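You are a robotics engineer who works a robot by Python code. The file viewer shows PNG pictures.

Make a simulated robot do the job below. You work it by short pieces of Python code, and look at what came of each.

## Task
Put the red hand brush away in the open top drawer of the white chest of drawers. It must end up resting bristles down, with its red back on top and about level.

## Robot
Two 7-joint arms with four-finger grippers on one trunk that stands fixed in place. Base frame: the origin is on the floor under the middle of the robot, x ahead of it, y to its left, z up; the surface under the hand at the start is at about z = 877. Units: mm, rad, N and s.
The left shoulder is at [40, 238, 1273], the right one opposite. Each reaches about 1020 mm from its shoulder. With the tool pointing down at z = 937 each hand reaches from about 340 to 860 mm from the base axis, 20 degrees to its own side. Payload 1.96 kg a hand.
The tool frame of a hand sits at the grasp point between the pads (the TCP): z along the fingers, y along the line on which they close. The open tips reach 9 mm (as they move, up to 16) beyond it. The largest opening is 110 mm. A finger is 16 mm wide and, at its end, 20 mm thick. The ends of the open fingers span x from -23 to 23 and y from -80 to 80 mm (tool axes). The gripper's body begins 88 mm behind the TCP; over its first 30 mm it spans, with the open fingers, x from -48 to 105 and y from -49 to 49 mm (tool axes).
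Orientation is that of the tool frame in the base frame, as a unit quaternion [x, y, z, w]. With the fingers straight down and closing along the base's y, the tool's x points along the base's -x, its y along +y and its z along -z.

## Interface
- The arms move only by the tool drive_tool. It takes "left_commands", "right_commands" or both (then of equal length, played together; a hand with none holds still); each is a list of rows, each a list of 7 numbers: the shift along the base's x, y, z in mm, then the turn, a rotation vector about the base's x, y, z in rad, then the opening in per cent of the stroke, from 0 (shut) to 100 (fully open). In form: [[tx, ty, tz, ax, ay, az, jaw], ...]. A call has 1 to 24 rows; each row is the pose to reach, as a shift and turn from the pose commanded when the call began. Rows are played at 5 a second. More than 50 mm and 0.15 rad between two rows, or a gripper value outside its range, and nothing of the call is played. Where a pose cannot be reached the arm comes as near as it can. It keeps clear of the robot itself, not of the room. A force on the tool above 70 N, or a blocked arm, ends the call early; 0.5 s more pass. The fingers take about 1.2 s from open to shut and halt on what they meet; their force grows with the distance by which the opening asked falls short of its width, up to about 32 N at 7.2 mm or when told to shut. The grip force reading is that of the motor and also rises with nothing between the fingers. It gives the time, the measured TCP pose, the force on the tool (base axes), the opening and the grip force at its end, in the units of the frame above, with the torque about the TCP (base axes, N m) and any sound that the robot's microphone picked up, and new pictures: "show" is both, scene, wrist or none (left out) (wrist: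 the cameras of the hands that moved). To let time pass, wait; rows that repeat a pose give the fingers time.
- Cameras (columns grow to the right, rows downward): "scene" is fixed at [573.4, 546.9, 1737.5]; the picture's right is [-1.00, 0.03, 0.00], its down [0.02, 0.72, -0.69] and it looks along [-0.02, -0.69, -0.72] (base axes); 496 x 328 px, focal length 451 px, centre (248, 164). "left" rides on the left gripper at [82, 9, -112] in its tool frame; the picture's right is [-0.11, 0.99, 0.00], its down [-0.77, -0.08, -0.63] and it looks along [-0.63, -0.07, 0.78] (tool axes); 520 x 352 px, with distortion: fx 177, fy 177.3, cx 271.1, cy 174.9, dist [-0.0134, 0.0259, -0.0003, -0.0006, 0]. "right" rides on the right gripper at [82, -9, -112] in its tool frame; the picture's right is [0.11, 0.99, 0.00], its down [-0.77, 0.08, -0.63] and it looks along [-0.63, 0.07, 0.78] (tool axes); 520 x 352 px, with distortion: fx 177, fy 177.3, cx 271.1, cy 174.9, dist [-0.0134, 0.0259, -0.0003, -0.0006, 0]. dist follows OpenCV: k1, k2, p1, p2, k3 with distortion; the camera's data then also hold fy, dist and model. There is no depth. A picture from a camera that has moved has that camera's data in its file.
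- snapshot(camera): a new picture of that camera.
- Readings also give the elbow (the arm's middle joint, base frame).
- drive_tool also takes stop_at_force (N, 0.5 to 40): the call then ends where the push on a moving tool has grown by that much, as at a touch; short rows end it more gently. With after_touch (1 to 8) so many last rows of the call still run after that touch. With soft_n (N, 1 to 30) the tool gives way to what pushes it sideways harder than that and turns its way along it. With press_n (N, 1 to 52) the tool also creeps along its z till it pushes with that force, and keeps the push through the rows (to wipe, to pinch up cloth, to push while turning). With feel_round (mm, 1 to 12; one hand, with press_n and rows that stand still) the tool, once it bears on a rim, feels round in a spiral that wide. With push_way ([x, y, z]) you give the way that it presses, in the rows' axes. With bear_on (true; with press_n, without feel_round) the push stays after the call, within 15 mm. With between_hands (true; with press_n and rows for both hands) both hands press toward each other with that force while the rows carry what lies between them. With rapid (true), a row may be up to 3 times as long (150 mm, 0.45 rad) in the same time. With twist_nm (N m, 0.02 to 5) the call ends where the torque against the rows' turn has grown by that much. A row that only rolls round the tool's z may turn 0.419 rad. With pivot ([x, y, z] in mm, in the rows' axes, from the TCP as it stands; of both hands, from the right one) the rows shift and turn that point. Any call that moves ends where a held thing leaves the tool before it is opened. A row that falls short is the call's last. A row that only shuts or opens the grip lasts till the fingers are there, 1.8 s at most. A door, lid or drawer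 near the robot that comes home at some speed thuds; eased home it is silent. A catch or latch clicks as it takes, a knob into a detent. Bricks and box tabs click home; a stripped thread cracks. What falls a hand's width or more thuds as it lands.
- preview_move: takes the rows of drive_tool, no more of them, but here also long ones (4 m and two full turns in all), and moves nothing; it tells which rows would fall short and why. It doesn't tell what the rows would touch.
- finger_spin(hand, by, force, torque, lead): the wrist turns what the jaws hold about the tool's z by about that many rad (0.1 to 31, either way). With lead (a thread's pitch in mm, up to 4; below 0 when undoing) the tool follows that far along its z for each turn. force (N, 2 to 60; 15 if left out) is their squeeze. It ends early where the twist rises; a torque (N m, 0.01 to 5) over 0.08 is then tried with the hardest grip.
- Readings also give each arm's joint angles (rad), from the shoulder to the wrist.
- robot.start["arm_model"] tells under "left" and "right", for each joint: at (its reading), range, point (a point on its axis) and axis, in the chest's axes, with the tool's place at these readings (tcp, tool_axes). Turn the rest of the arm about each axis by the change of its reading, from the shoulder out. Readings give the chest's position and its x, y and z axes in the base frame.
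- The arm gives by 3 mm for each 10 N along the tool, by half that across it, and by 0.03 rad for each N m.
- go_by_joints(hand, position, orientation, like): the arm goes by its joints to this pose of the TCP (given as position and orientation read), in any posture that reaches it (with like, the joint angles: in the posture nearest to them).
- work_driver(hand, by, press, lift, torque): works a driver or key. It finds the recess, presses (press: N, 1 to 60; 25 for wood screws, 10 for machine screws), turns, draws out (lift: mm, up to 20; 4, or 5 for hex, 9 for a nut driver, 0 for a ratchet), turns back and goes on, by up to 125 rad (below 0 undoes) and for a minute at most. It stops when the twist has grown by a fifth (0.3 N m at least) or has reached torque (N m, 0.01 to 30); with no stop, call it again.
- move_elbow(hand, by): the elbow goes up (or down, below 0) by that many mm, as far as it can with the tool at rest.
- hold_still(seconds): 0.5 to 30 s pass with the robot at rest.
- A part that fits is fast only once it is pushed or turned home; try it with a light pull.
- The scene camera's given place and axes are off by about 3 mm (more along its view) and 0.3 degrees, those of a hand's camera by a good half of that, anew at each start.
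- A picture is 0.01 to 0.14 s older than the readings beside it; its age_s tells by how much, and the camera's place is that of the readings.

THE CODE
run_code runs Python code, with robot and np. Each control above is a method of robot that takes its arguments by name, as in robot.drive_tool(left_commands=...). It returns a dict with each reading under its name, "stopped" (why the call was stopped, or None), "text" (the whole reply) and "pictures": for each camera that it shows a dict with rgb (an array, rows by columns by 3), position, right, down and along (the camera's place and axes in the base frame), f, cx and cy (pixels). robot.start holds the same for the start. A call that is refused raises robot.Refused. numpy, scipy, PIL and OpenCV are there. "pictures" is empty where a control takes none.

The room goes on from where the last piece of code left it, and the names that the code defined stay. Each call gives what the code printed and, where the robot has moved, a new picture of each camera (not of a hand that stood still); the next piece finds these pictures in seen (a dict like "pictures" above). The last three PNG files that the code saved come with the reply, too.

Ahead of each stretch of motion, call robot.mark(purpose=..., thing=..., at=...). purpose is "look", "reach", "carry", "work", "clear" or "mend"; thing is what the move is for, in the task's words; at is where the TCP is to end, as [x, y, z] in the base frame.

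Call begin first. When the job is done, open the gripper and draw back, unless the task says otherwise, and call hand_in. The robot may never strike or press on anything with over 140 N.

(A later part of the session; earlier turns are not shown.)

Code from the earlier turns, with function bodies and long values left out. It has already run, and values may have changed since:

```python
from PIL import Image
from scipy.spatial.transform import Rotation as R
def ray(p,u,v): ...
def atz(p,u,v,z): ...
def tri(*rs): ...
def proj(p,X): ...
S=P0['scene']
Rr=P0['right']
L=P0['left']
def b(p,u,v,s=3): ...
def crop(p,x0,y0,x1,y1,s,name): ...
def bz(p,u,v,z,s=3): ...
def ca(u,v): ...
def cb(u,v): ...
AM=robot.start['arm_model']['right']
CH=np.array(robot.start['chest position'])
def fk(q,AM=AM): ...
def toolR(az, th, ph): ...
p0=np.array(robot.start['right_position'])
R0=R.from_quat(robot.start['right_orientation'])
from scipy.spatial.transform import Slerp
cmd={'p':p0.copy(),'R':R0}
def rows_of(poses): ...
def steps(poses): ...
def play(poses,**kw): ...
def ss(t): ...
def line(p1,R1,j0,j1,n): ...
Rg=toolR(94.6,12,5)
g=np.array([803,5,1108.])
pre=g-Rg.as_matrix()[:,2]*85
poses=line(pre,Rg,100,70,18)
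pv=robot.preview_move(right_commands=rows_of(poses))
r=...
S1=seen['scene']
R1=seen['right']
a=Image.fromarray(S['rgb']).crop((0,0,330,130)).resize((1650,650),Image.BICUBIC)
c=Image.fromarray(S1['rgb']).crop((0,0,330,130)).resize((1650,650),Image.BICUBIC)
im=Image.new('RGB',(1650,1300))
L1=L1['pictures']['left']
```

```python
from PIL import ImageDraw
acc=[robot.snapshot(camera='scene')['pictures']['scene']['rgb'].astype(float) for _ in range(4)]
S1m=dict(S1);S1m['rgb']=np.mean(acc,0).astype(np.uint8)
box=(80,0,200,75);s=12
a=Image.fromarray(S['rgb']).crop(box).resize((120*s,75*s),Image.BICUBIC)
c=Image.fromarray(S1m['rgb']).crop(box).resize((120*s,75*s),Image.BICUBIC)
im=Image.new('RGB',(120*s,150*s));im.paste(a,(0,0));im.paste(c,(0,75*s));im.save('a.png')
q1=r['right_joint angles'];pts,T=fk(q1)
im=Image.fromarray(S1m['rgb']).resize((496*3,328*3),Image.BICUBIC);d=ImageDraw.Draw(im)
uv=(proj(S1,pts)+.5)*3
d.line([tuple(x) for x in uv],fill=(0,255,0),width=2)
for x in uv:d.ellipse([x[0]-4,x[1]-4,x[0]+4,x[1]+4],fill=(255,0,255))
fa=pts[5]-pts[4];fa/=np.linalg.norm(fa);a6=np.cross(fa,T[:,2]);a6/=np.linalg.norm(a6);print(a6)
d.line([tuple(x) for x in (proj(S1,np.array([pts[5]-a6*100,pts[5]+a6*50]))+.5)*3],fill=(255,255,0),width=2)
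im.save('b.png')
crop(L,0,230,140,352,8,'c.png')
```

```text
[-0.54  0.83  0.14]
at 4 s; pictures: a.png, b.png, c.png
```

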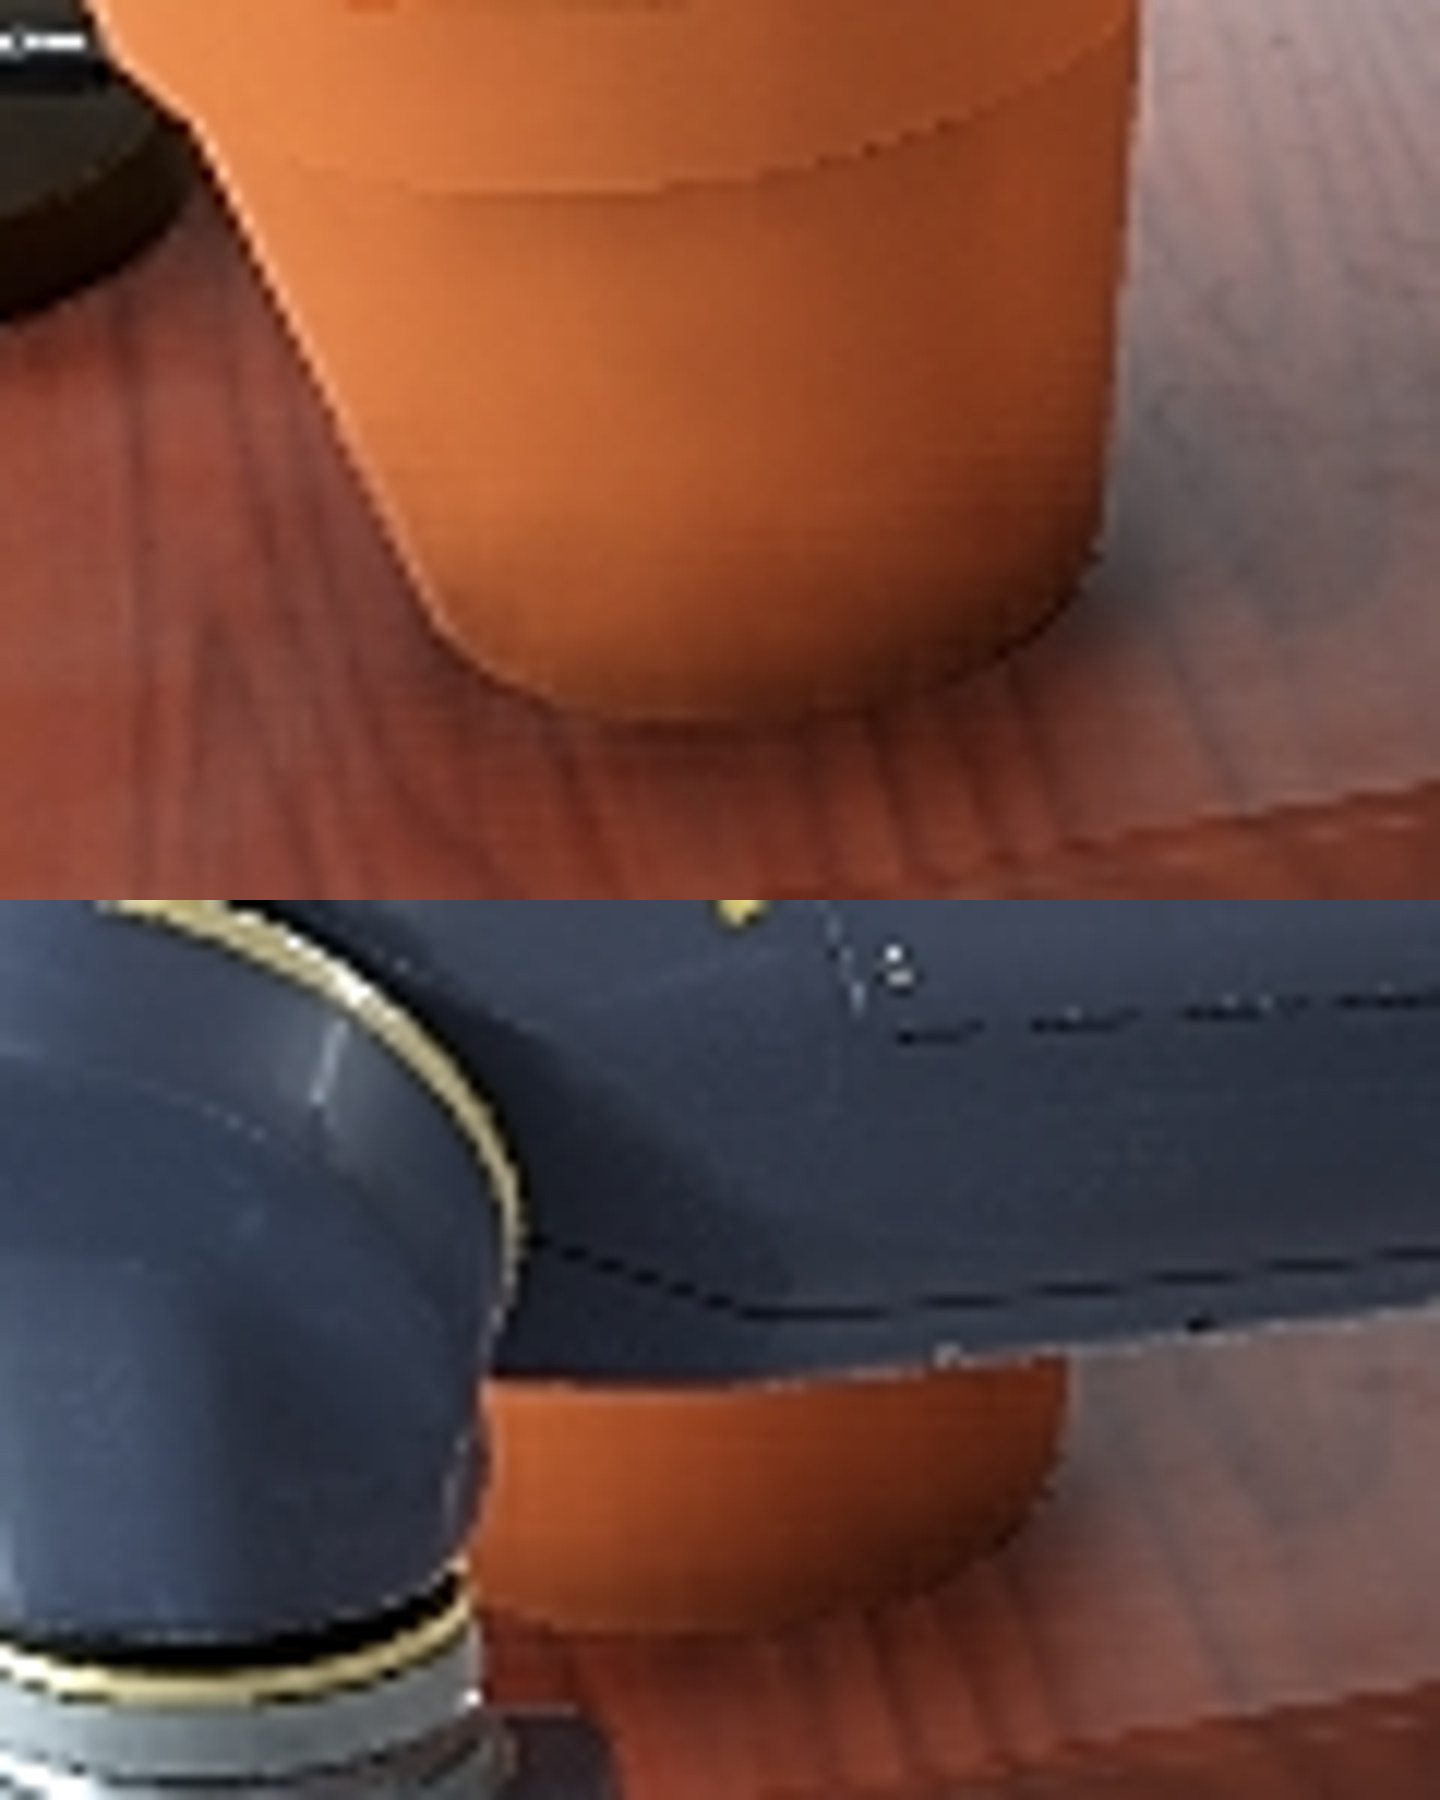

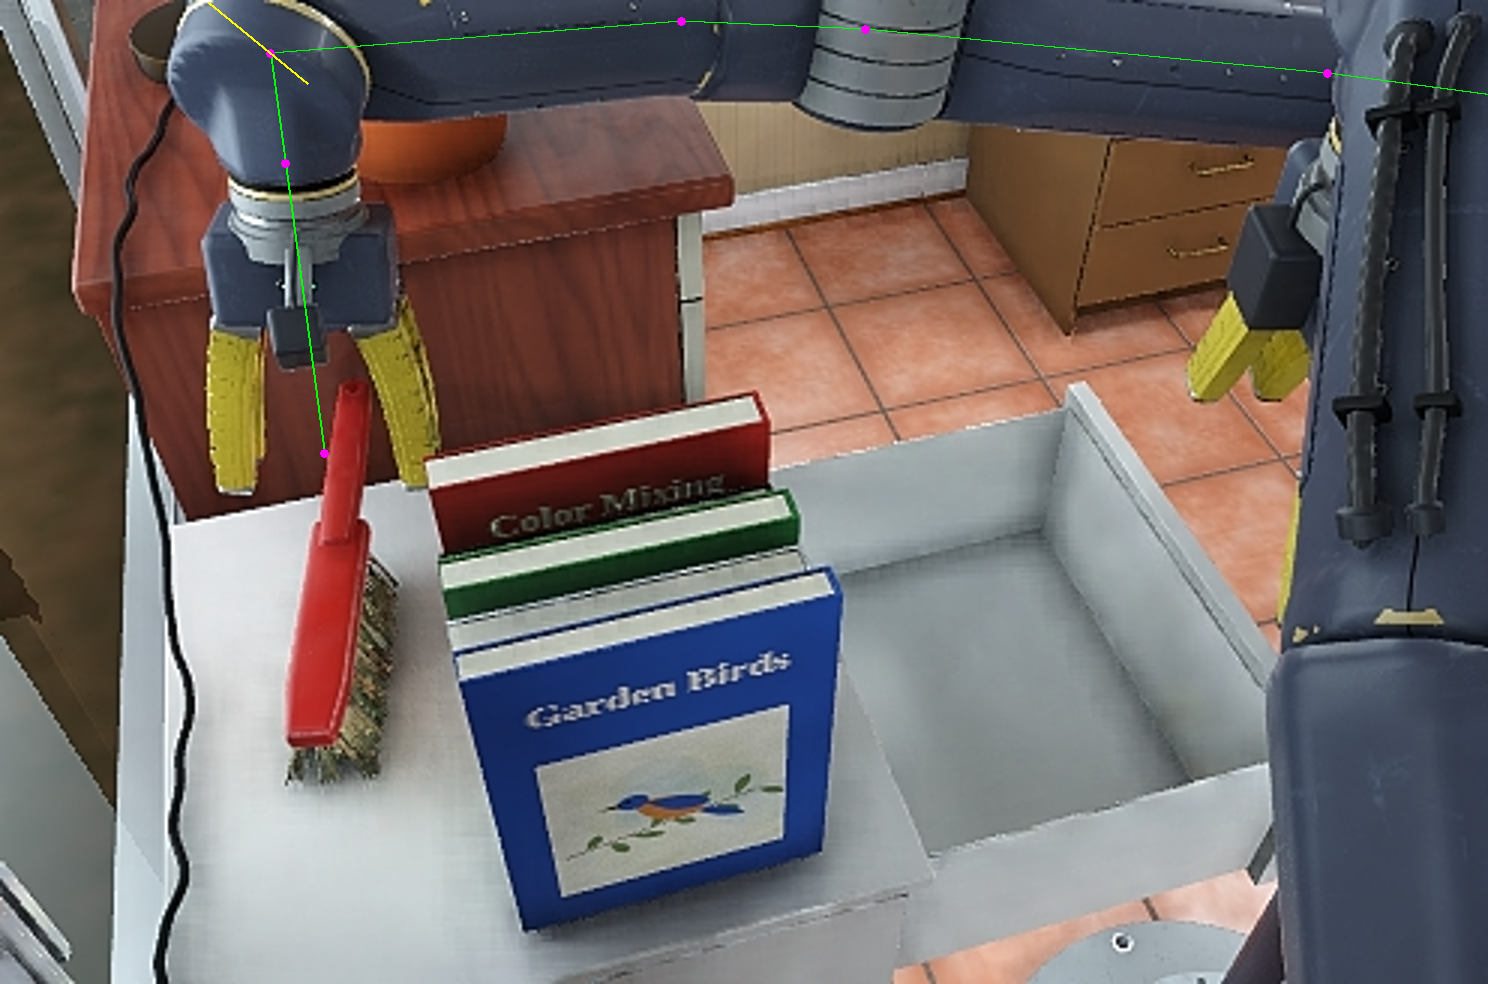

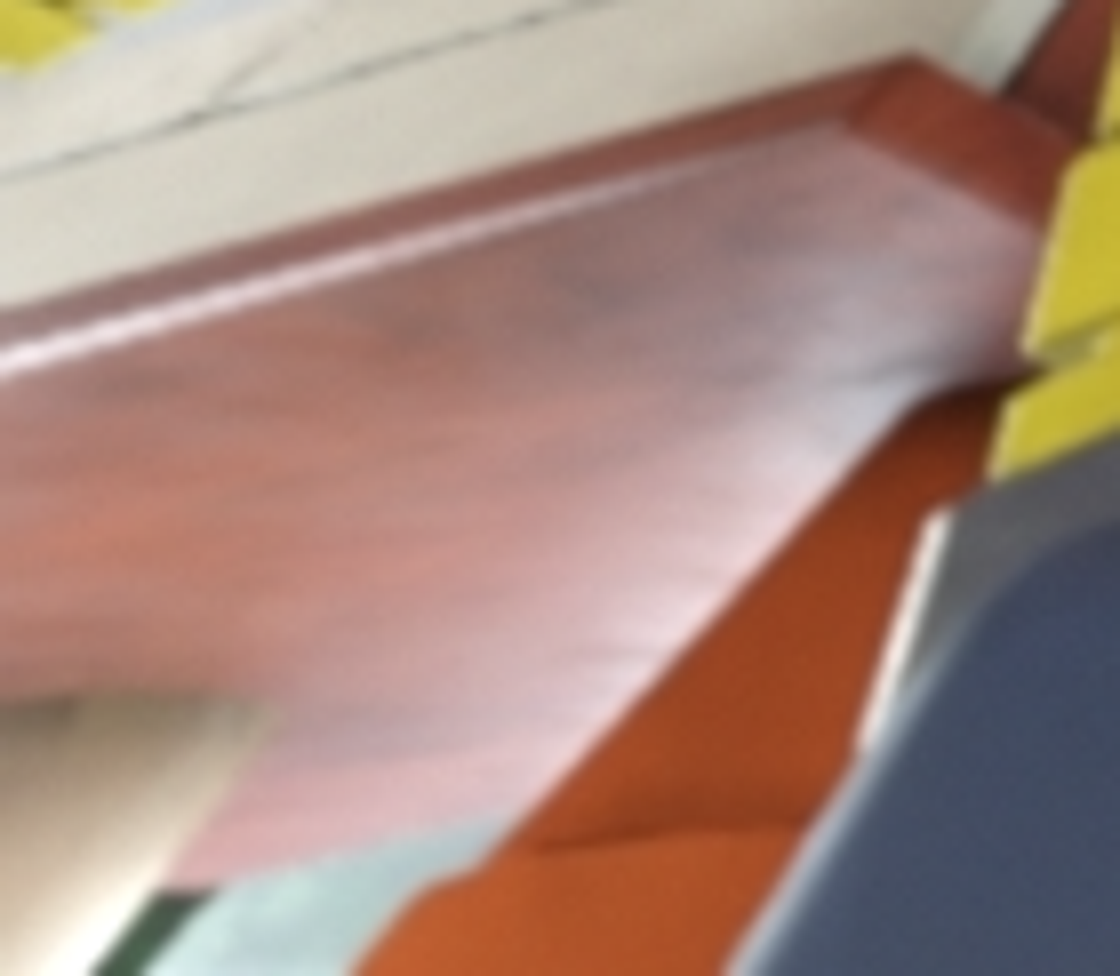

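```python
np.set_printoptions(precision=1,suppress=True)
def cl(u,v): return ((u+.5)/8-.5,230+(v+.5)/8-.5)
def cs(u,v): return (80+(u+.5)/12-.5,(v+.5)/12-.5)
print('cab top',tri(b(S,731,178),b(Rr,667,678),ray(L,*cl(840,125))))
print('cab bot',tri(b(S,733,206),b(Rr,668,652),ray(L,*cl(910,52))))
zc=tri(b(S,731,178),b(Rr,667,678),ray(L,*cl(840,125)))[0][2]
from scipy.optimize import least_squares
def circ(P):
    P=np.array(P)[:,:2];return least_squares(lambda c:np.linalg.norm(P-c[:2],axis=1)-c[2],[760,-280,60]).x
base=circ([atz(S,*cs(u,v),zc) for u,v in [(435,620),(490,675),(580,710),(720,722),(870,705),(980,665),(1060,610),(1100,545)]]);print('base',base)
base1=circ([atz(S,*cs(u,v-900),zc) for u,v in [(480,1600),(560,1625),(680,1635),(820,1618),(930,1580),(1020,1520),(1062,1440)]]);print('base now',base1)
for z in (1350,1370,1390): print(z,circ([atz(S,*cs(u,v),z) for u,v in [(125,72),(260,150),(420,190),(560,197),(740,180),(900,135),(1040,75),(1125,10)]]))
print('top edge',[atz(S,*cs(560,5),z) for z in (1390,1410,1430)])
print('tip',tri(ray(S,*ca(388,95)),ray(Rr,*cb(172,472)),b(R1,793,704)))
print('hole',tri(ray(S,*ca(380,117)),b(R1,797,690)))
print('step near',tri(ray(S,*ca(372,522)),b(R1,805,414)))
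print('step far',tri(ray(S,*ca(298,522)),b(R1,852,418)))
print('head near',tri(ray(S,*ca(415,468)),b(R1,785,462)))
print('head far',tri(ray(S,*ca(282,472)),b(R1,860,468)))
print('chest corner',tri(b(Rr,739,508),b(R1,303,628)))
print('book corner',bz(R1,611,95,1050))
for u,v in [(787,455),(800,300),(815,150),(832,5),(863,455),(886,300),(912,150),(927,5)]: print(bz(R1,u,v,1118))
for u,v in [(757,410),(770,200),(787,15)]: print('br',bz(R1,u,v,1051))
for u,v in [(0,243),(250,560),(303,628),(665,588),(935,556)]: print('edge',bz(R1,u,v,1050))
```

```text
cab top (array([ 557.8, -212.6, 1239.7]), [0.7, 3.4, 3.5])
cab bot (array([ 558.6, -214.4, 1217.8]), [1.9, 4.2, 2.6])
base [ 761.2 -273.    57.7]
base now [ 767.2 -268.9   56.7]
1350 [ 761.3 -264.7   81.7]
1370 [ 751.6 -222.8   77.5]
1390 [ 741.9 -180.9   73.2]
top edge [array([ 749.6, -160. , 1390. ]), array([ 739.5, -119.3, 1410. ]), array([ 729.3,  -78.6, 1430. ])]
tip (array([ 819.1, -154.4, 1122.8]), [1.8, 0.5, 2.1])
hole (array([ 826. , -166.5, 1103. ]), [0.7, 0.7])
step near (array([ 799.8,  -10.9, 1117.5]), [1.5, 1.5])
step far (array([ 816.6,   -8.7, 1120.8]), [2.4, 2.4])
head near (array([ 795.9,  -34.7, 1109.3]), [2.0, 2.0])
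head far (array([ 825.9,  -30.5, 1114.3]), [2.5, 2.5])
chest corner (array([ 560.1, -186.1, 1055.8]), [1.0, 1.0])
book corner [ 714.1   82.9 1050. ]
[ 797.   -27.7 1118. ]
[ 792.2   29.1 1118. ]
[ 789.3   72.3 1118. ]
[ 788.   105.2 1118. ]
[ 827.4  -23.2 1118. ]
[ 822.3   34.6 1118. ]
[ 819.6   78.4 1118. ]
[ 814.6  111.  1118. ]
br [ 786.2  -29.8 1051. ]
br [ 779.2   61.2 1051. ]
br [ 777.  120. 1051.]
edge [ 508.4  -16.2 1050. ]
edge [ 541.9 -149.4 1050. ]
edge [ 555.5 -192.3 1050. ]
edge [ 747.7 -143.8 1050. ]
edge [ 905.1 -102.2 1050. ]
at 4 s; pictures: none, as the robot has not moved
```

```python
SH=fk(AM['at'])[0][1]
def swivel(pts):
    w=pts[5]-SH;w/=np.linalg.norm(w);e=pts[3]-SH;e-=w*(e@w)
    out=np.cross(w,[0,0,1.]);out/=np.linalg.norm(out);up=np.cross(out,w)
    return np.arctan2(e@up,e@out)
def ik(p,Rt,sw,q0):
    def f(q):
        pts,T=fk(q);return np.r_[pts[7]-p,300*(R.from_matrix(T)*Rt.inv()).as_rotvec(),100*(swivel(pts)-sw)]
    return least_squares(f,q0).x
POT=np.array([767,-269.])
def clr(q):
    pts,T=fk(q);fa=pts[5]-pts[4];fa/=np.linalg.norm(fa);a6=np.cross(fa,T[:,2]);a6/=np.linalg.norm(a6)
    s=np.linspace(-100,234,30);off=np.interp(s,[0,130,234],[0,55,60])
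    C=pts[4]+s[:,None]*fa-off[:,None]*a6
    dp=np.hypot(np.maximum(np.linalg.norm(C[:,:2]-POT,axis=1)-84,0),np.maximum(C[:,2]-1375,0))-43
    u=C@U;v=C@V
    dc=np.sqrt(np.maximum(488-u,0)**2+np.maximum(v+344,0)**2+np.maximum(C[:,2]-1240,0)**2)-45
    return round(dp.min()),round(dc.min())
A=np.radians(14.3);U=np.array([np.cos(A),np.sin(A),0]);V=np.array([-np.sin(A),np.cos(A),0]);Z=np.array([0,0,1.])
print('swivel',swivel(fk(AM['at'])[0]),swivel(fk(q1)[0]))
q=np.array(AM['at'])
for p,Rt,_ in poses:
    q=ik(p,Rt,-0.1,q);print(p,clr(q),fk(q)[0][3])
for th,ph,y in [(12,5,5),(4,8,15),(0,9,15),(0,9,25),(2,8,15),(2,8,25)]:
    gg=np.array([809-0.085*(y-5),y,1107.]);qq=ik(gg,toolR(95,th,ph),-0.1,q1);pp=fk(qq)[0]
    print(th,ph,y,clr(qq),pp[3],pp[5],np.linalg.norm(pp[5]-SH),qq[3])
```

```text
swivel -0.10509510335006661 -0.1029885889230582
[ 342.5 -137.6 1333.5] (271, 273) [ 377.4 -464.1 1453.9]
[ 354.1 -134.4 1329.9] (261, 266) [ 380.9 -462.7 1449.1]
[ 372.4 -129.4 1324.1] (244, 255) [ 386.3 -460.1 1441.8]
[ 396.3 -122.9 1316.6] (223, 241) [ 393.1 -456.  1432.7]
[ 424.9 -115.  1307.6] (198, 226) [ 401.1 -450.2 1422.4]
[ 457.3 -106.2 1297.5] (171, 209) [ 409.8 -442.3 1411.6]
[ 492.6  -96.5 1286.4] (143, 189) [ 419.1 -432.  1400.9]
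[ 529.7  -86.4 1274.8] (114, 170) [ 428.6 -419.2 1390.6]
[ 567.8  -75.9 1262.8] (86, 152) [ 438.1 -403.8 1381.1]
[ 605.9  -65.5 1250.9] (60, 135) [ 447.4 -385.7 1372.5]
[ 643.   -55.4 1239.2] (37, 119) [ 455.9 -365.2 1364.9]
[ 678.2  -45.7 1228.2] (18, 105) [ 463.6 -342.3 1358.5]
[ 710.7  -36.9 1218. ] (4, 93) [ 469.9 -317.4 1353.3]
[ 739.3  -29.  1209. ] (-6, 84) [ 474.6 -291.1 1349.3]
[ 763.2  -22.5 1201.5] (-12, 77) [ 477.4 -264.3 1346.6]
[ 781.5  -17.5 1195.8] (-13, 73) [ 478.4 -238.9 1345.1]
[ 793.1  -14.3 1192.1] (-11, 71) [ 478.  -218.5 1344.6]
[ 797.2  -13.2 1190.8] (-10, 70) [ 477.5 -210.  1344.6]
12 5 5 (5, 23) [ 480.2 -184.7 1298.6] [ 793.8  -44.  1329.1] 780.1459017233346 0.47002228235314253
4 8 15 (40, 32) [ 478.4 -171.5 1299.3] [ 778.    -3.7 1332.1] 776.4349242560414 0.5285252162234199
0 9 15 (55, 37) [ 476.9 -162.9 1299.2] [ 772.7   11.8 1332.1] 776.1915784590682 0.5320468565259925
0 9 25 (65, 45) [ 474.5 -150.4 1299.9] [ 771.8   21.8 1332.1] 778.6848243283715 0.4943424902942698
2 8 15 (48, 37) [ 476.8 -162.2 1300. ] [ 777.3    4.2 1332.5] 778.1919471110033 0.5021252794156276
2 8 25 (59, 46) [ 474.2 -149.2 1300.7] [ 776.4   14.2 1332.5] 780.5766847731023 0.46252389832477947
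at 4 s; pictures: none, as the robot has not moved
```

```python
Rg=toolR(94.7,2,8);g=np.array([808,15,1108.])
sl=Slerp([0,1],R.concatenate([cmd['R'],Rg]));n=9;poses=[]
for k in range(1,n+1):
    t=k/n;d=g-cmd['p']
    poses.append((cmd['p']+d*np.array([ss(t),ss(t/0.7),ss(t)]),sl(float(ss(t/0.7))),70))
q=np.array(q1)
for p,Rt,_ in poses:
    q=ik(p,Rt,-0.1,q);print(p,clr(q),round(q[3],2))
pv=robot.preview_move(right_commands=rows_of(poses));print(pv['text'],steps(poses))
if 'every row' in pv['text']:
    robot.mark(purpose='reach',thing='red hand brush',at=[float(x) for x in g])
    r=play(poses)
```

```text
[ 797.6  -11.3 1188. ] (-6, 69) 0.55
[ 798.6   -6.5 1180.4] (3, 65) 0.55
[ 800.    -0.1 1169.4] (16, 60) 0.55
[ 801.7    6.5 1156.3] (30, 55) 0.54
[ 803.5   11.9 1142.5] (42, 51) 0.53
[ 805.2   14.8 1129.5] (48, 47) 0.51
[ 806.6   15.  1118.5] (48, 42) 0.51
[ 807.6   15.  1110.8] (48, 39) 0.51
[ 808.   15. 1108.] (48, 37) 0.5
every row is in reach (np.float64(14.887312268104882), 0.042438520399751954)
clock: 6.2
left_position: [331.2, 154.7, 1320.4]
left_orientation: [0.001, 1.0, 0.0, -0.001]
left_force: [-1.0, 0.6, -0.5]
left_ft_torque: [0.04, 0.02, -0.02]
left_width: 110.0
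left_grasp_force: 0.1
left_joint angles: [1.878, 0.588, -0.995, 2.246, -1.857, 2.515, -2.265]
left_elbow: [402.6, 459.8, 1407.2]
right_position: [806.8, 15.1, 1108.5]
right_orientation: [0.677, 0.733, 0.064, 0.031]
right_force: [-0.5, 0.1, 1.4]
right_ft_torque: [0.03, 0.0, -0.01]
right_width: 78.3
right_grasp_force: 1.9
right_joint angles: [1.641, -0.096, -1.517, 0.504, -2.19, 1.836, -1.628]
right_elbow: [475.5, -163.5, 1304.4]
right joints allow a turn about the tool's z of: [4.712, -1.396]
chest position: [0.7, -1.0, 1272.5]
chest axes: [[1.0, 0.0, 0.0], [0.0, 1.0, 0.0001], [0.0, -0.0001, 1.0]]
at 6 s; pictures: scene, right
```

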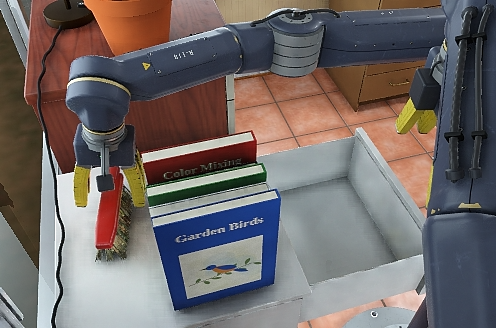

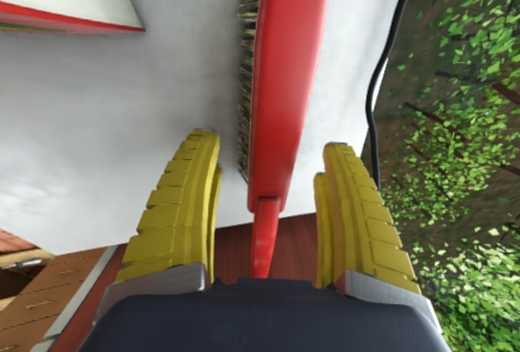

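```python
S2=seen['scene'];R2=seen['right'];r2=r
Image.fromarray(R2['rgb']).resize((1560,1056),Image.BICUBIC).save('b.png')
Image.fromarray(S2['rgb']).resize((1488,984),Image.BICUBIC).save('a.png')
def rededges(p,v,x0=200,x1=380):
    row=p['rgb'][v,x0:x1].astype(float);m=(row[:,0]-row[:,1]>35)&(row[:,0]>1.25*row[:,1])&(abs(row[:,1]-row[:,2])<25)
    i=np.where(m)[0];return i.min()+x0-.5,i.max()+x0+.5
for z in (1112,1118):
  print(z)
  for nm,p,vs in (('R1',R1,(20,60,100,140)),('R2',R2,(10,60,110,160,200))):
    for v in vs:
        a,c=rededges(p,v);A_,C_=atz(p,a,v,z),atz(p,c,v,z);print(nm,v,(A_+C_)/2,round(np.linalg.norm(A_-C_),1))
```

```text
1112
R1 20 [ 801.3   97.6 1112. ] 35.0
R1 60 [ 803.4   67.4 1112. ] 36.1
R1 100 [ 806.6   30.9 1112. ] 36.2
R1 140 [ 809.8  -13.6 1112. ] 35.1
R2 10 [ 801.3  104.8 1112. ] 31.9
R2 60 [ 802.8   85.6 1112. ] 34.9
R2 110 [ 805.1   59.4 1112. ] 35.6
R2 160 [ 807.9   22.6 1112. ] 34.2
R2 200 [ 810.4  -19.3 1112. ] 35.2
1118
R1 20 [ 800.5   96.  1118. ] 34.0
R1 60 [ 802.6   66.7 1118. ] 35.1
R1 100 [ 805.6   31.2 1118. ] 35.2
R1 140 [ 808.7  -11.9 1118. ] 34.0
R2 10 [ 800.  104. 1118.] 30.1
R2 60 [ 801.4   85.9 1118. ] 33.0
R2 110 [ 803.6   61.1 1118. ] 33.6
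R2 160 [ 806.3   26.3 1118. ] 32.3
R2 200 [ 808.6  -13.4 1118. ] 33.3
at 6 s; pictures: b.png, a.png
```

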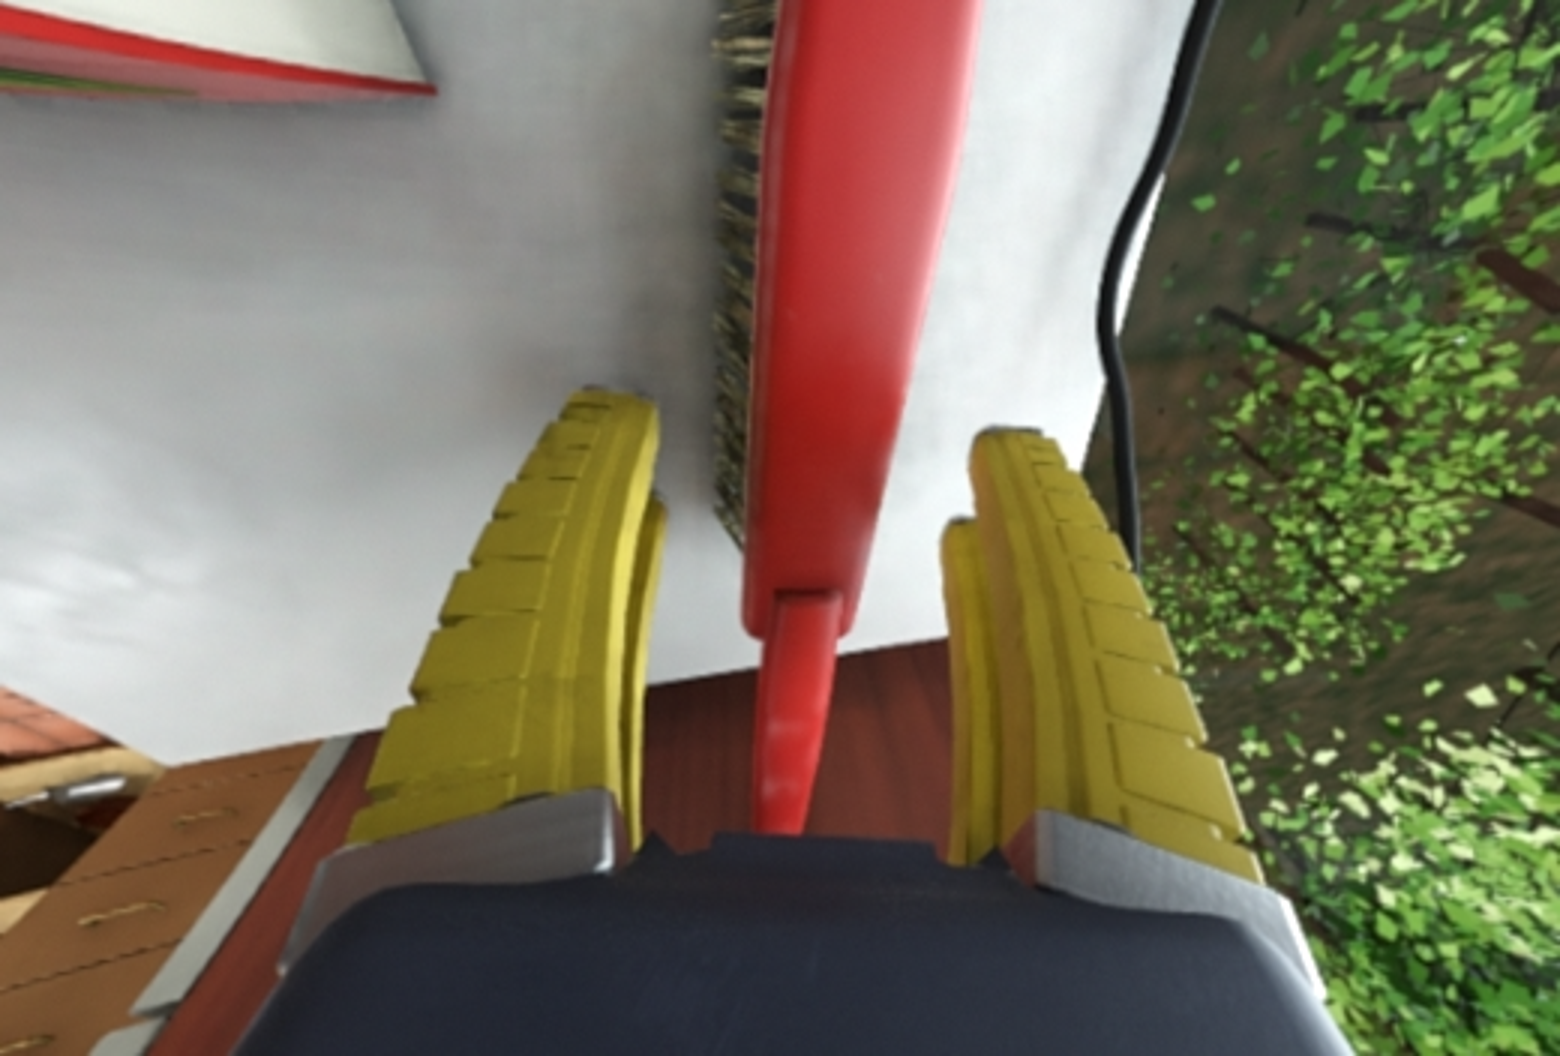

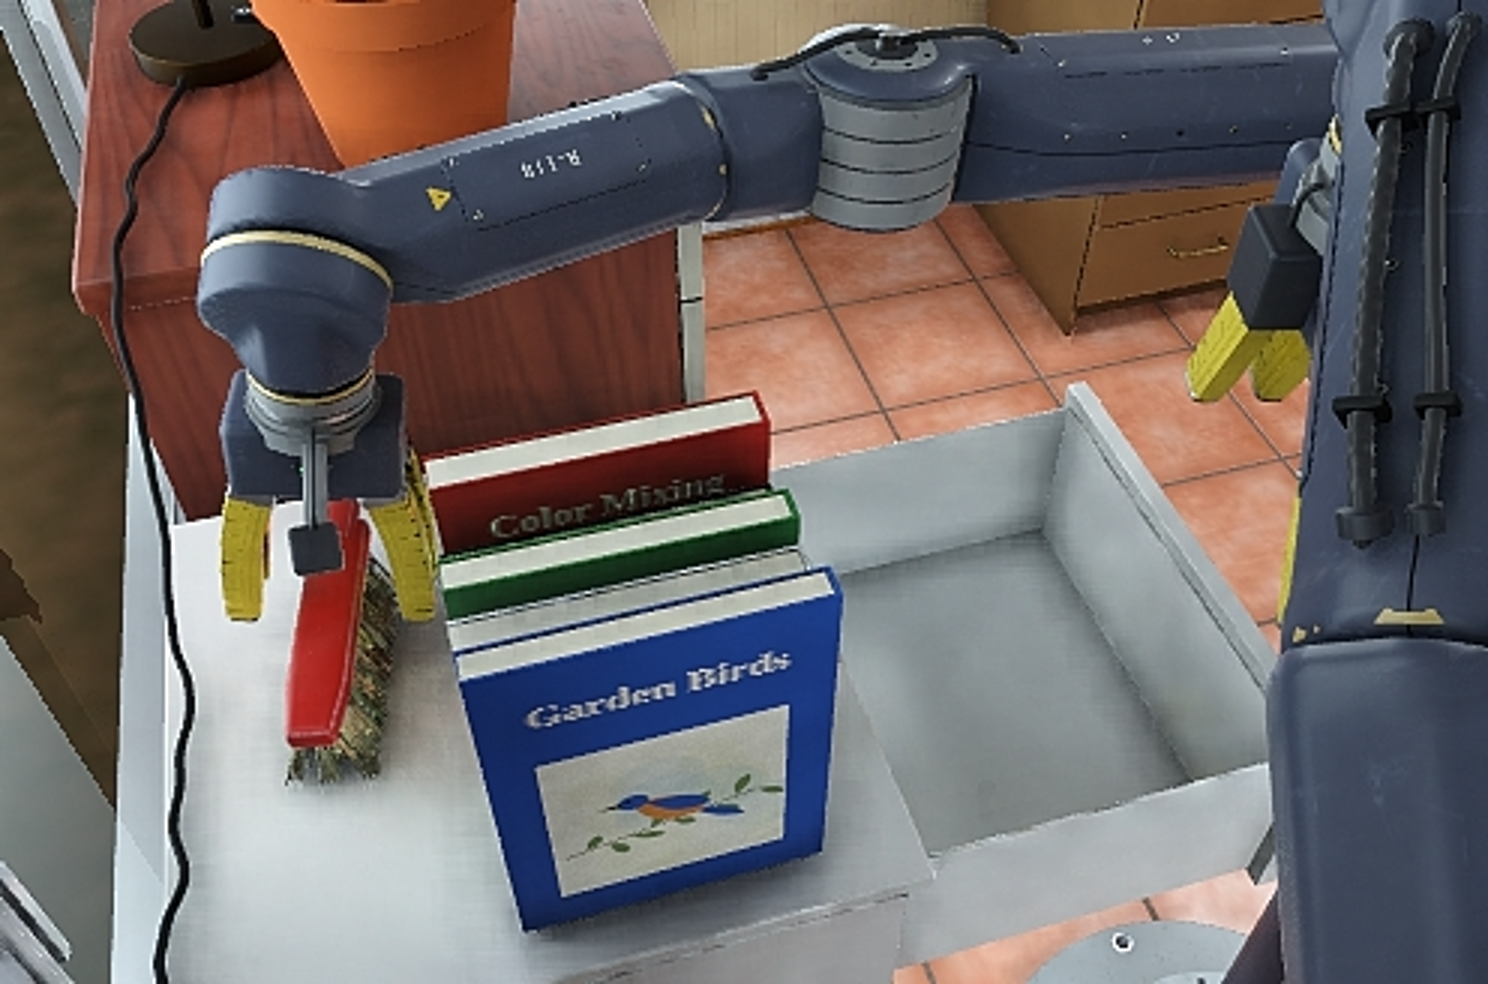

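```python
h=[tri(b(R1,805,414),b(R2,776,592)),tri(b(R1,852,418),b(R2,840,595)),tri(b(R1,790,464),b(R2,762,637)),tri(b(R1,851,470),b(R2,838,638))]
for x in h:print(x)
print('book corner',tri(b(R1,611,95),b(R2,437,94)))
print('chest corner',tri(b(Rr,739,508),b(R1,303,628),b(R2,165,766)))
if np.mean([x[0][2] for x in h[2:]])>1107:
    robot.mark(purpose='reach',thing='red hand brush',at=[float(x) for x in g])
    r=play([(cmd['p'],cmd['R'],0)])
```

```text
(array([ 801.3,  -10.4, 1117.8]), [0.1, 0.1])
(array([ 818.9,   -8.5, 1120.1]), [0.2, 0.2])
(array([ 799.9,  -32.6, 1114.5]), [0.6, 0.6])
(array([ 824.2,  -31.1, 1115.7]), [0.3, 0.3])
book corner (array([ 716. ,   81.6, 1056.2]), [0.6, 0.6])
chest corner (array([ 560.4, -186.3, 1055.7]), [1.3, 0.7, 0.7])
clock: 7.5
left_position: [330.9, 154.8, 1320.4]
left_orientation: [0.001, 1.0, 0.0, -0.001]
left_force: [0.7, 0.8, 0.3]
left_mean force: [0.08, -0.46, 0.04]
left_ft_torque: [-0.01, 0.02, -0.01]
left_width: 110.0
left_grasp_force: 0.1
left_joint angles: [1.878, 0.588, -0.995, 2.246, -1.857, 2.515, -2.265]
left_elbow: [402.6, 459.8, 1407.2]
right_position: [807.4, 14.4, 1110.1]
right_orientation: [0.676, 0.733, 0.064, 0.032]
right_force: [0.7, 0.9, 2.7]
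right_mean force: [-0.09, 0.34, 0.59]
right_ft_torque: [0.1, 0.04, -0.02]
right_width: 34.1
right_grasp_force: 32.8
right_joint angles: [1.642, -0.098, -1.518, 0.501, -2.19, 1.836, -1.63]
right_elbow: [477.4, -163.4, 1304.8]
right joints allow a turn about the tool's z of: [4.712, -1.396]
chest position: [0.4, -0.8, 1272.5]
chest axes: [[1.0, 0.0, 0.0002], [0.0, 1.0, 0.0], [-0.0002, 0.0, 1.0]]
at 7 s; pictures: scene, right
```

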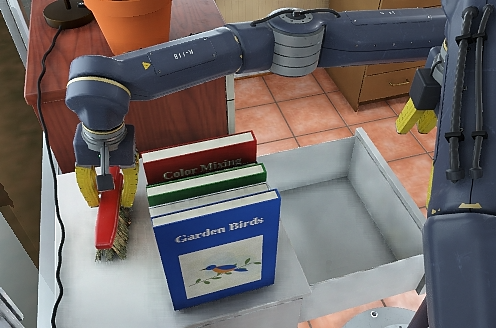

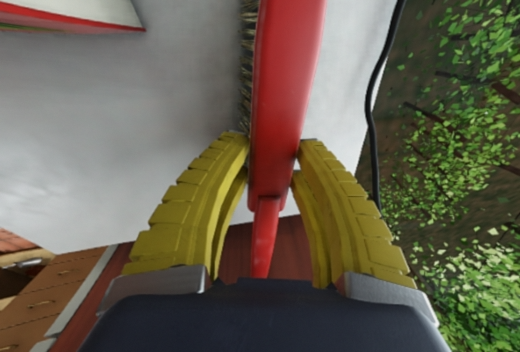

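```python
R3=seen['right'];r3=r;q3=np.array(r['right_joint angles'])
pg=np.array(r['right_position']);Rgm=R.from_quat(r['right_orientation'])
d=np.array([np.cos(np.radians(94.4)),np.sin(np.radians(94.4)),0]);w=np.array([d[1],-d[0],0])
c0=np.array([808.,14.4,0])
bp=[c0+d*s+w*t+Z*z for s in np.linspace(-45,116,8) for t,z in ((-27,1055),(27,1055),(-18,1118),(18,1118))]+[c0+d*s+w*t+Z*z for s in np.linspace(-171,-45,6) for t in(-12,12) for z in (1108,1128)]
BR=Rgm.inv().apply(np.array(bp)-pg)
GB=np.array([[x,y,z] for x in(-48,0,48) for y in(-50,0,50) for z in(-88,-130,-170)]+[[105,y,z] for y in(-30,15) for z in(-88,-140)]+[[x,y,z] for x in(-23,23) for y,z in((-40,10),(40,10),(-55,-50),(55,-50))]+[[50*np.cos(a),50*np.sin(a),z] for a in np.linspace(0,6.28,13) for z in(-200,-250)],float)
def boxd(P,u0,u1,v0,v1,z0,z1):
    Q=np.stack([P@U,P@V,P[:,2]],1);return round(float(np.linalg.norm(np.maximum(np.maximum(np.array([u0,v0,z0])-Q,Q-np.array([u1,v1,z1])),0),axis=1).min()))
def report(poses,q):
    for p,Rt,_ in poses:
        q=ik(p,Rt,-0.1,q);B=Rt.apply(BR)+p;G=Rt.apply(GB)+p;Al=np.r_[B,G]
        lh=np.linalg.norm(np.maximum(np.maximum(np.array([308,75,1308])-Al,Al-np.array([354,235,1500])),0),axis=1).min()
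        print(p,'pot/cab',clr(q),'books',boxd(B,544,714,-98,40,1050,1282),boxd(G,544,714,-98,40,1050,1282),'cab',boxd(B,500,900,-900,-360,0,1240),boxd(G,486,900,-900,-343,0,1240),'umax',round((Al@U).max()),'lh',round(lh),'j4',round(q[3],2),'j7',round(q[6],2))
for nm,X in [('fr',bz(S,1062,408,1015)),('r',bz(S,775,465,1015)),('l',bz(S,1265,765,1015)),('l',bz(S,935,860,1015)),('R1 r',bz(R1,0,582,1015)),('R1 r',bz(R1,240,557,1015)),('Rr fr in',bz(Rr,697,160,1015)),('Rr fl in',bz(Rr,1216,50,1015)),('L fl in',bz(L,688,28,1015)),('L l in',bz(L,845,420,1015))]: print(nm,round(X@U),round(X@V))
from scipy.interpolate import PchipInterpolator as PC
def uvz(u,v,z): return U*u+V*v+Z*z
u0,v0=cmd['p']@U,cmd['p']@V;print(u0,v0)
T_=[0,3,7,11,15,19,24]
W=np.array([[u0,v0,1108,94.7],[u0-5,v0,1124,91],[u0-25,-192,1142,70],[715,-206,1146,49],[595,-208,1146,47],[455,-165,1144,53],[368,-106,1132,71.3]])
f=PC([-1]+T_+[25],np.r_[W[:1],W,W[-1:]])
poses=[(uvz(*f(k)[:3]),toolR(f(k)[3],2,8-2*ss((k-3)/8)),0) for k in range(1,25)]
report(poses,q3)
pv=robot.preview_move(right_commands=rows_of(poses));print(pv['text'],steps(poses))
```

```text
fr 235 -293
r 470 -295
l 255 40
l 475 43
R1 r 345 -294
R1 r 449 -293
Rr fr in 235 -289
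Rr fl in 231 36
L fl in 230 39
L l in 497 45
786.6696961675917 -185.03996630887323
[ 807.3   14.8 1111.1] pot/cab (48, 38) books 60 34 cab 4 101 umax 836 lh 377 j4 0.51 j7 -1.63
[ 805.5   14.4 1117.7] pot/cab (48, 40) books 60 32 cab 5 100 umax 835 lh 375 j4 0.53 j7 -1.61
[ 803.2   13.8 1124. ] pot/cab (48, 41) books 60 30 cab 6 100 umax 835 lh 372 j4 0.55 j7 -1.57
[ 800.2   12.3 1129.3] pot/cab (48, 42) books 61 29 cab 7 98 umax 838 lh 368 j4 0.58 j7 -1.5
[ 796.2    9.6 1134.6] pot/cab (48, 43) books 63 28 cab 10 94 umax 843 lh 364 j4 0.62 j7 -1.4
[ 791.3    6.  1139.2] pot/cab (47, 43) books 65 27 cab 14 90 umax 847 lh 361 j4 0.65 j7 -1.29
[ 785.5    2.1 1142. ] pot/cab (45, 42) books 65 28 cab 20 87 umax 849 lh 357 j4 0.7 j7 -1.18
[ 778.5   -3.1 1143.5] pot/cab (42, 41) books 66 29 cab 26 83 umax 849 lh 352 j4 0.75 j7 -1.06
[ 769.5  -10.  1144.8] pot/cab (37, 41) books 67 30 cab 34 79 umax 846 lh 342 j4 0.82 j7 -0.92
[ 758.1  -17.  1145.7] pot/cab (33, 41) books 66 31 cab 42 76 umax 838 lh 331 j4 0.9 j7 -0.8
[ 743.7  -23.  1146. ] pot/cab (30, 41) books 62 31 cab 46 74 umax 825 lh 318 j4 1.0 j7 -0.71
[ 722.5  -29.3 1146. ] pot/cab (29, 42) books 51 32 cab 47 74 umax 803 lh 299 j4 1.13 j7 -0.63
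[ 693.5  -37.3 1146. ] pot/cab (33, 44) books 37 19 cab 48 74 umax 774 lh 275 j4 1.28 j7 -0.54
[ 660.6  -46.1 1146. ] pot/cab (41, 48) books 24 18 cab 49 73 umax 740 lh 249 j4 1.44 j7 -0.45
[ 627.9  -54.6 1146. ] pot/cab (53, 52) books 24 19 cab 64 73 umax 706 lh 225 j4 1.58 j7 -0.37
[ 592.3  -58.9 1145.8] pot/cab (72, 57) books 19 13 cab 86 78 umax 670 lh 198 j4 1.71 j7 -0.29
[ 551.9  -57.6 1145.4] pot/cab (98, 62) books 5 3 cab 114 88 umax 630 lh 162 j4 1.84 j7 -0.2
[ 513.   -53.  1144.8] pot/cab (125, 67) books 0 2 cab 139 104 umax 592 lh 129 j4 1.96 j7 -0.13
[ 481.7  -47.5 1144. ] pot/cab (146, 74) books 9 10 cab 160 123 umax 561 lh 104 j4 2.05 j7 -0.07
[ 455.   -40.5 1142.2] pot/cab (159, 79) books 10 34 cab 181 143 umax 534 lh 81 j4 2.12 j7 -0.03
[ 428.4  -31.3 1139.2] pot/cab (155, 75) books 38 63 cab 203 165 umax 506 lh 51 j4 2.18 j7 -0.02
[ 405.3  -21.9 1135.8] pot/cab (150, 70) books 64 89 cab 223 185 umax 480 lh 32 j4 2.23 j7 -0.02
[ 389.   -14.7 1133.1] pot/cab (146, 65) books 84 109 cab 233 199 umax 460 lh 28 j4 2.27 j7 -0.02
[ 382.8  -11.8 1132. ] pot/cab (144, 64) books 91 116 cab 236 205 umax 453 lh 27 j4 2.28 j7 -0.02
every row is in reach (np.float64(40.35879267627476), 0.11541953551194664)
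at 7 s; pictures: scene
```

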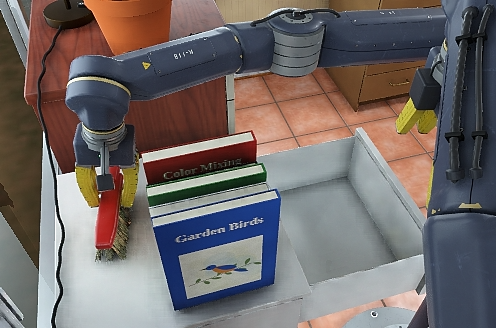

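```python
T_=[0,3,6,9.5,12.5,16.5,20,24]
W=np.array([[u0,v0,1108,94.7],[u0-5,v0+3,1125,90],[u0-25,-190,1142,70],[715,-205,1146,47],[630,-224,1146,43],[490,-218,1146,44],[402,-160,1143,58],[372,-108,1130,71.3]])
f=PC([-1]+T_+[25],np.r_[W[:1],W,W[-1:]])
poses=[(uvz(*f(k)[:3]),toolR(f(k)[3],2,8-2*ss((k-3)/8)),0) for k in range(1,25)]
report(poses,q3)
pv=robot.preview_move(right_commands=rows_of(poses));print(pv['text'],steps(poses))
```

```text
[ 807.1   15.6 1111.1] pot/cab (49, 39) books 60 33 cab 5 102 umax 836 lh 377 j4 0.51 j7 -1.63
[ 805.    16.5 1118.1] pot/cab (51, 41) books 60 29 cab 7 102 umax 835 lh 374 j4 0.53 j7 -1.6
[ 802.4   16.7 1125. ] pot/cab (51, 43) books 60 27 cab 9 102 umax 837 lh 370 j4 0.55 j7 -1.55
[ 798.5   14.3 1131.5] pot/cab (51, 43) books 62 26 cab 11 99 umax 841 lh 365 j4 0.59 j7 -1.45
[ 792.4    9.5 1138. ] pot/cab (49, 43) books 64 25 cab 15 94 umax 847 lh 360 j4 0.65 j7 -1.31
[ 785.    4. 1142.] pot/cab (47, 42) books 64 25 cab 22 89 umax 849 lh 355 j4 0.71 j7 -1.17
[ 776.2   -1.9 1143.8] pot/cab (44, 41) books 65 26 cab 31 85 umax 849 lh 348 j4 0.77 j7 -1.02
[ 765.    -9.1 1145.1] pot/cab (40, 40) books 65 27 cab 42 82 umax 844 lh 335 j4 0.85 j7 -0.86
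[ 751.4  -17.4 1145.9] pot/cab (35, 41) books 64 29 cab 50 79 umax 834 lh 323 j4 0.94 j7 -0.73
[ 734.1  -27.7 1146. ] pot/cab (29, 42) books 61 33 cab 51 73 umax 817 lh 309 j4 1.06 j7 -0.63
[ 709.8  -42.4 1146. ] pot/cab (24, 43) books 56 41 cab 47 66 umax 791 lh 291 j4 1.21 j7 -0.54
[ 680.9  -56.5 1146. ] pot/cab (25, 46) books 49 38 cab 43 60 umax 760 lh 269 j4 1.36 j7 -0.45
[ 649.9  -65.4 1146. ] pot/cab (35, 50) books 46 39 cab 52 59 umax 728 lh 246 j4 1.5 j7 -0.37
[ 614.9  -73.5 1146. ] pot/cab (51, 55) books 45 38 cab 70 60 umax 692 lh 222 j4 1.64 j7 -0.29
[ 578.4  -81.2 1146. ] pot/cab (72, 61) books 43 36 cab 89 61 umax 654 lh 197 j4 1.78 j7 -0.21
[ 544.   -87.7 1146. ] pot/cab (93, 67) books 40 33 cab 98 63 umax 619 lh 174 j4 1.9 j7 -0.13
[ 513.4  -90.6 1145.9] pot/cab (114, 73) books 34 28 cab 112 73 umax 588 lh 155 j4 2.0 j7 -0.07
[ 480.8  -83.  1145.3] pot/cab (139, 79) books 23 38 cab 138 95 umax 556 lh 131 j4 2.09 j7 -0.03
[ 450.5  -69.2 1144.3] pot/cab (161, 86) books 31 47 cab 166 123 umax 526 lh 97 j4 2.16 j7 -0.0
[ 429.1  -55.7 1143. ] pot/cab (169, 88) books 40 65 cab 188 147 umax 504 lh 71 j4 2.21 j7 0.0
[ 414.1  -42.7 1140.2] pot/cab (161, 81) books 56 81 cab 205 166 umax 488 lh 53 j4 2.24 j7 -0.0
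[ 400.6  -28.6 1135.8] pot/cab (153, 73) books 71 96 cab 221 183 umax 473 lh 39 j4 2.26 j7 -0.01
[ 390.9  -17.4 1131.8] pot/cab (147, 66) books 83 108 cab 230 196 umax 461 lh 32 j4 2.27 j7 -0.03
[ 387.1  -12.8 1130. ] pot/cab (145, 63) books 87 112 cab 232 201 umax 457 lh 29 j4 2.27 j7 -0.03
every row is in reach (np.float64(37.30149747471379), 0.13662168894103704)
at 7 s; pictures: scene
```

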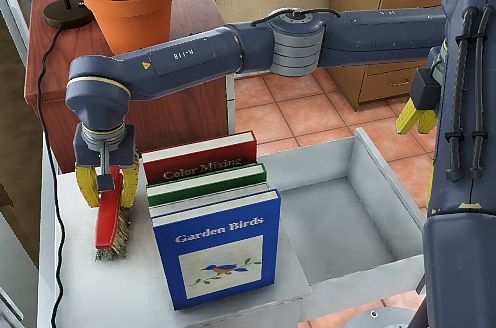

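```python
robot.mark(purpose='carry',thing='red hand brush',at=[float(x) for x in uvz(372,-108,932)])
r=play(poses)
```

```text
clock: 12.7
left_position: [331.2, 154.9, 1320.4]
left_orientation: [0.001, 1.0, 0.0, -0.001]
left_force: [0.3, -0.2, 0.6]
left_ft_torque: [-0.03, 0.01, -0.01]
left_width: 110.0
left_grasp_force: 0.1
left_joint angles: [1.878, 0.588, -0.995, 2.246, -1.857, 2.515, -2.265]
left_elbow: [402.6, 459.8, 1407.2]
right_position: [386.2, -12.8, 1130.0]
right_orientation: [0.811, 0.583, 0.045, 0.031]
right_force: [-0.4, 0.1, -2.7]
right_ft_torque: [-0.06, -0.02, 0.02]
right_width: 32.8
right_grasp_force: 33.9
right_joint angles: [1.559, 0.281, -1.292, 2.274, -2.351, 2.313, -0.112]
right_elbow: [472.4, -330.9, 1276.0]
right joints allow a turn about the tool's z of: [3.491, -3.142]
chest position: [0.6, -0.8, 1272.5]
chest axes: [[1.0, 0.0, 0.0], [0.0, 1.0, -0.0001], [0.0, 0.0001, 1.0]]
at 13 s; pictures: scene, right
```

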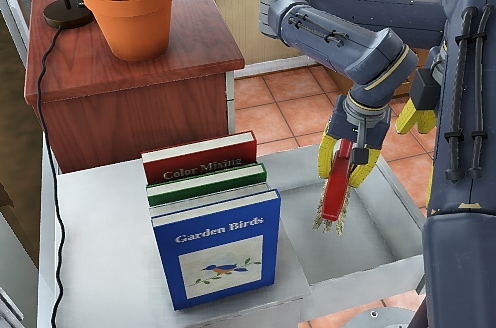

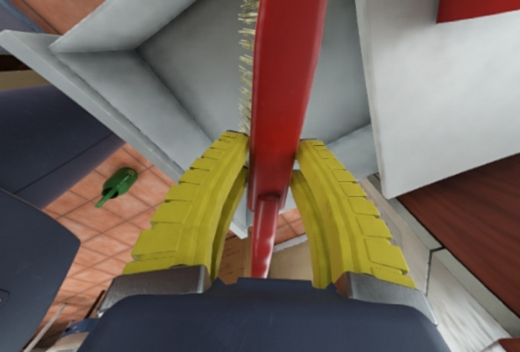

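```python
S4=seen['scene'];R4=seen['right'];r4=r;q4=np.array(r['right_joint angles'])
L4=robot.snapshot(camera='left')['pictures']['left']
p4=np.array(r['right_position']);Rm4=R.from_quat(r['right_orientation'])
def over(p,P,box,s,name):
    im=Image.fromarray(p['rgb']).crop(box);im=im.resize((im.width*s,im.height*s),Image.BICUBIC);d=ImageDraw.Draw(im)
    for x in (proj(p,P)-np.array(box[:2])+.5)*s:d.ellipse([x[0]-2,x[1]-2,x[0]+2,x[1]+2],fill=(0,255,255))
    im.save(name)
B=Rm4.apply(BR)+p4
over(S4,B,(280,110,400,250),8,'a.png');over(L4,B,(60,0,320,200),5,'b.png')
im=Image.new('RGB',(1500,1450))
for i,p in enumerate((R2,R3,R4)): im.paste(Image.fromarray(p['rgb']).crop((230,0,330,290)).resize((500,1450),Image.BICUBIC),(500*i,0))
im.save('c.png')
print('floor FL',tri(ray(R4,137,49),b(Rr,1110,85)),'rim FL',tri(ray(R4,50,49),b(Rr,1216,50),b(L,688,28)))
for z in (1130,1080,1030,980,930):
    q=ik(uvz(372,-108,z),toolR(71.3,2,5),-0.1,q4);e=fk(q)[0][3];print(z,clr(q),e,round(e@U),np.round(q,2).tolist())
```

```text
floor FL (array([227.6,  89.1, 893.8]), [1.0, 1.0]) rim FL (array([ 213.6,   93.6, 1014.3]), [1.6, 2.0, 1.0])
1130 (146, 64) [ 472.2 -337.7 1302.7] 374 [1.62, 0.3, -1.36, 2.26, -2.23, 2.17, -0.03]
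1080 (145, 42) [ 472.8 -339.4 1265.4] 374 [1.54, 0.3, -1.43, 2.29, -2.33, 2.13, -0.01]
1030 (148, 41) [ 470.1 -341.7 1227.9] 371 [1.46, 0.31, -1.51, 2.29, -2.43, 2.09, 0.01]
980 (155, 48) [ 464.  -344.4 1191.4] 365 [1.38, 0.31, -1.58, 2.27, -2.53, 2.05, 0.02]
930 (164, 57) [ 455.2 -347.3 1156.9] 355 [1.31, 0.32, -1.65, 2.24, -2.62, 1.99, 0.02]
at 13 s; pictures: a.png, b.png, c.png
```

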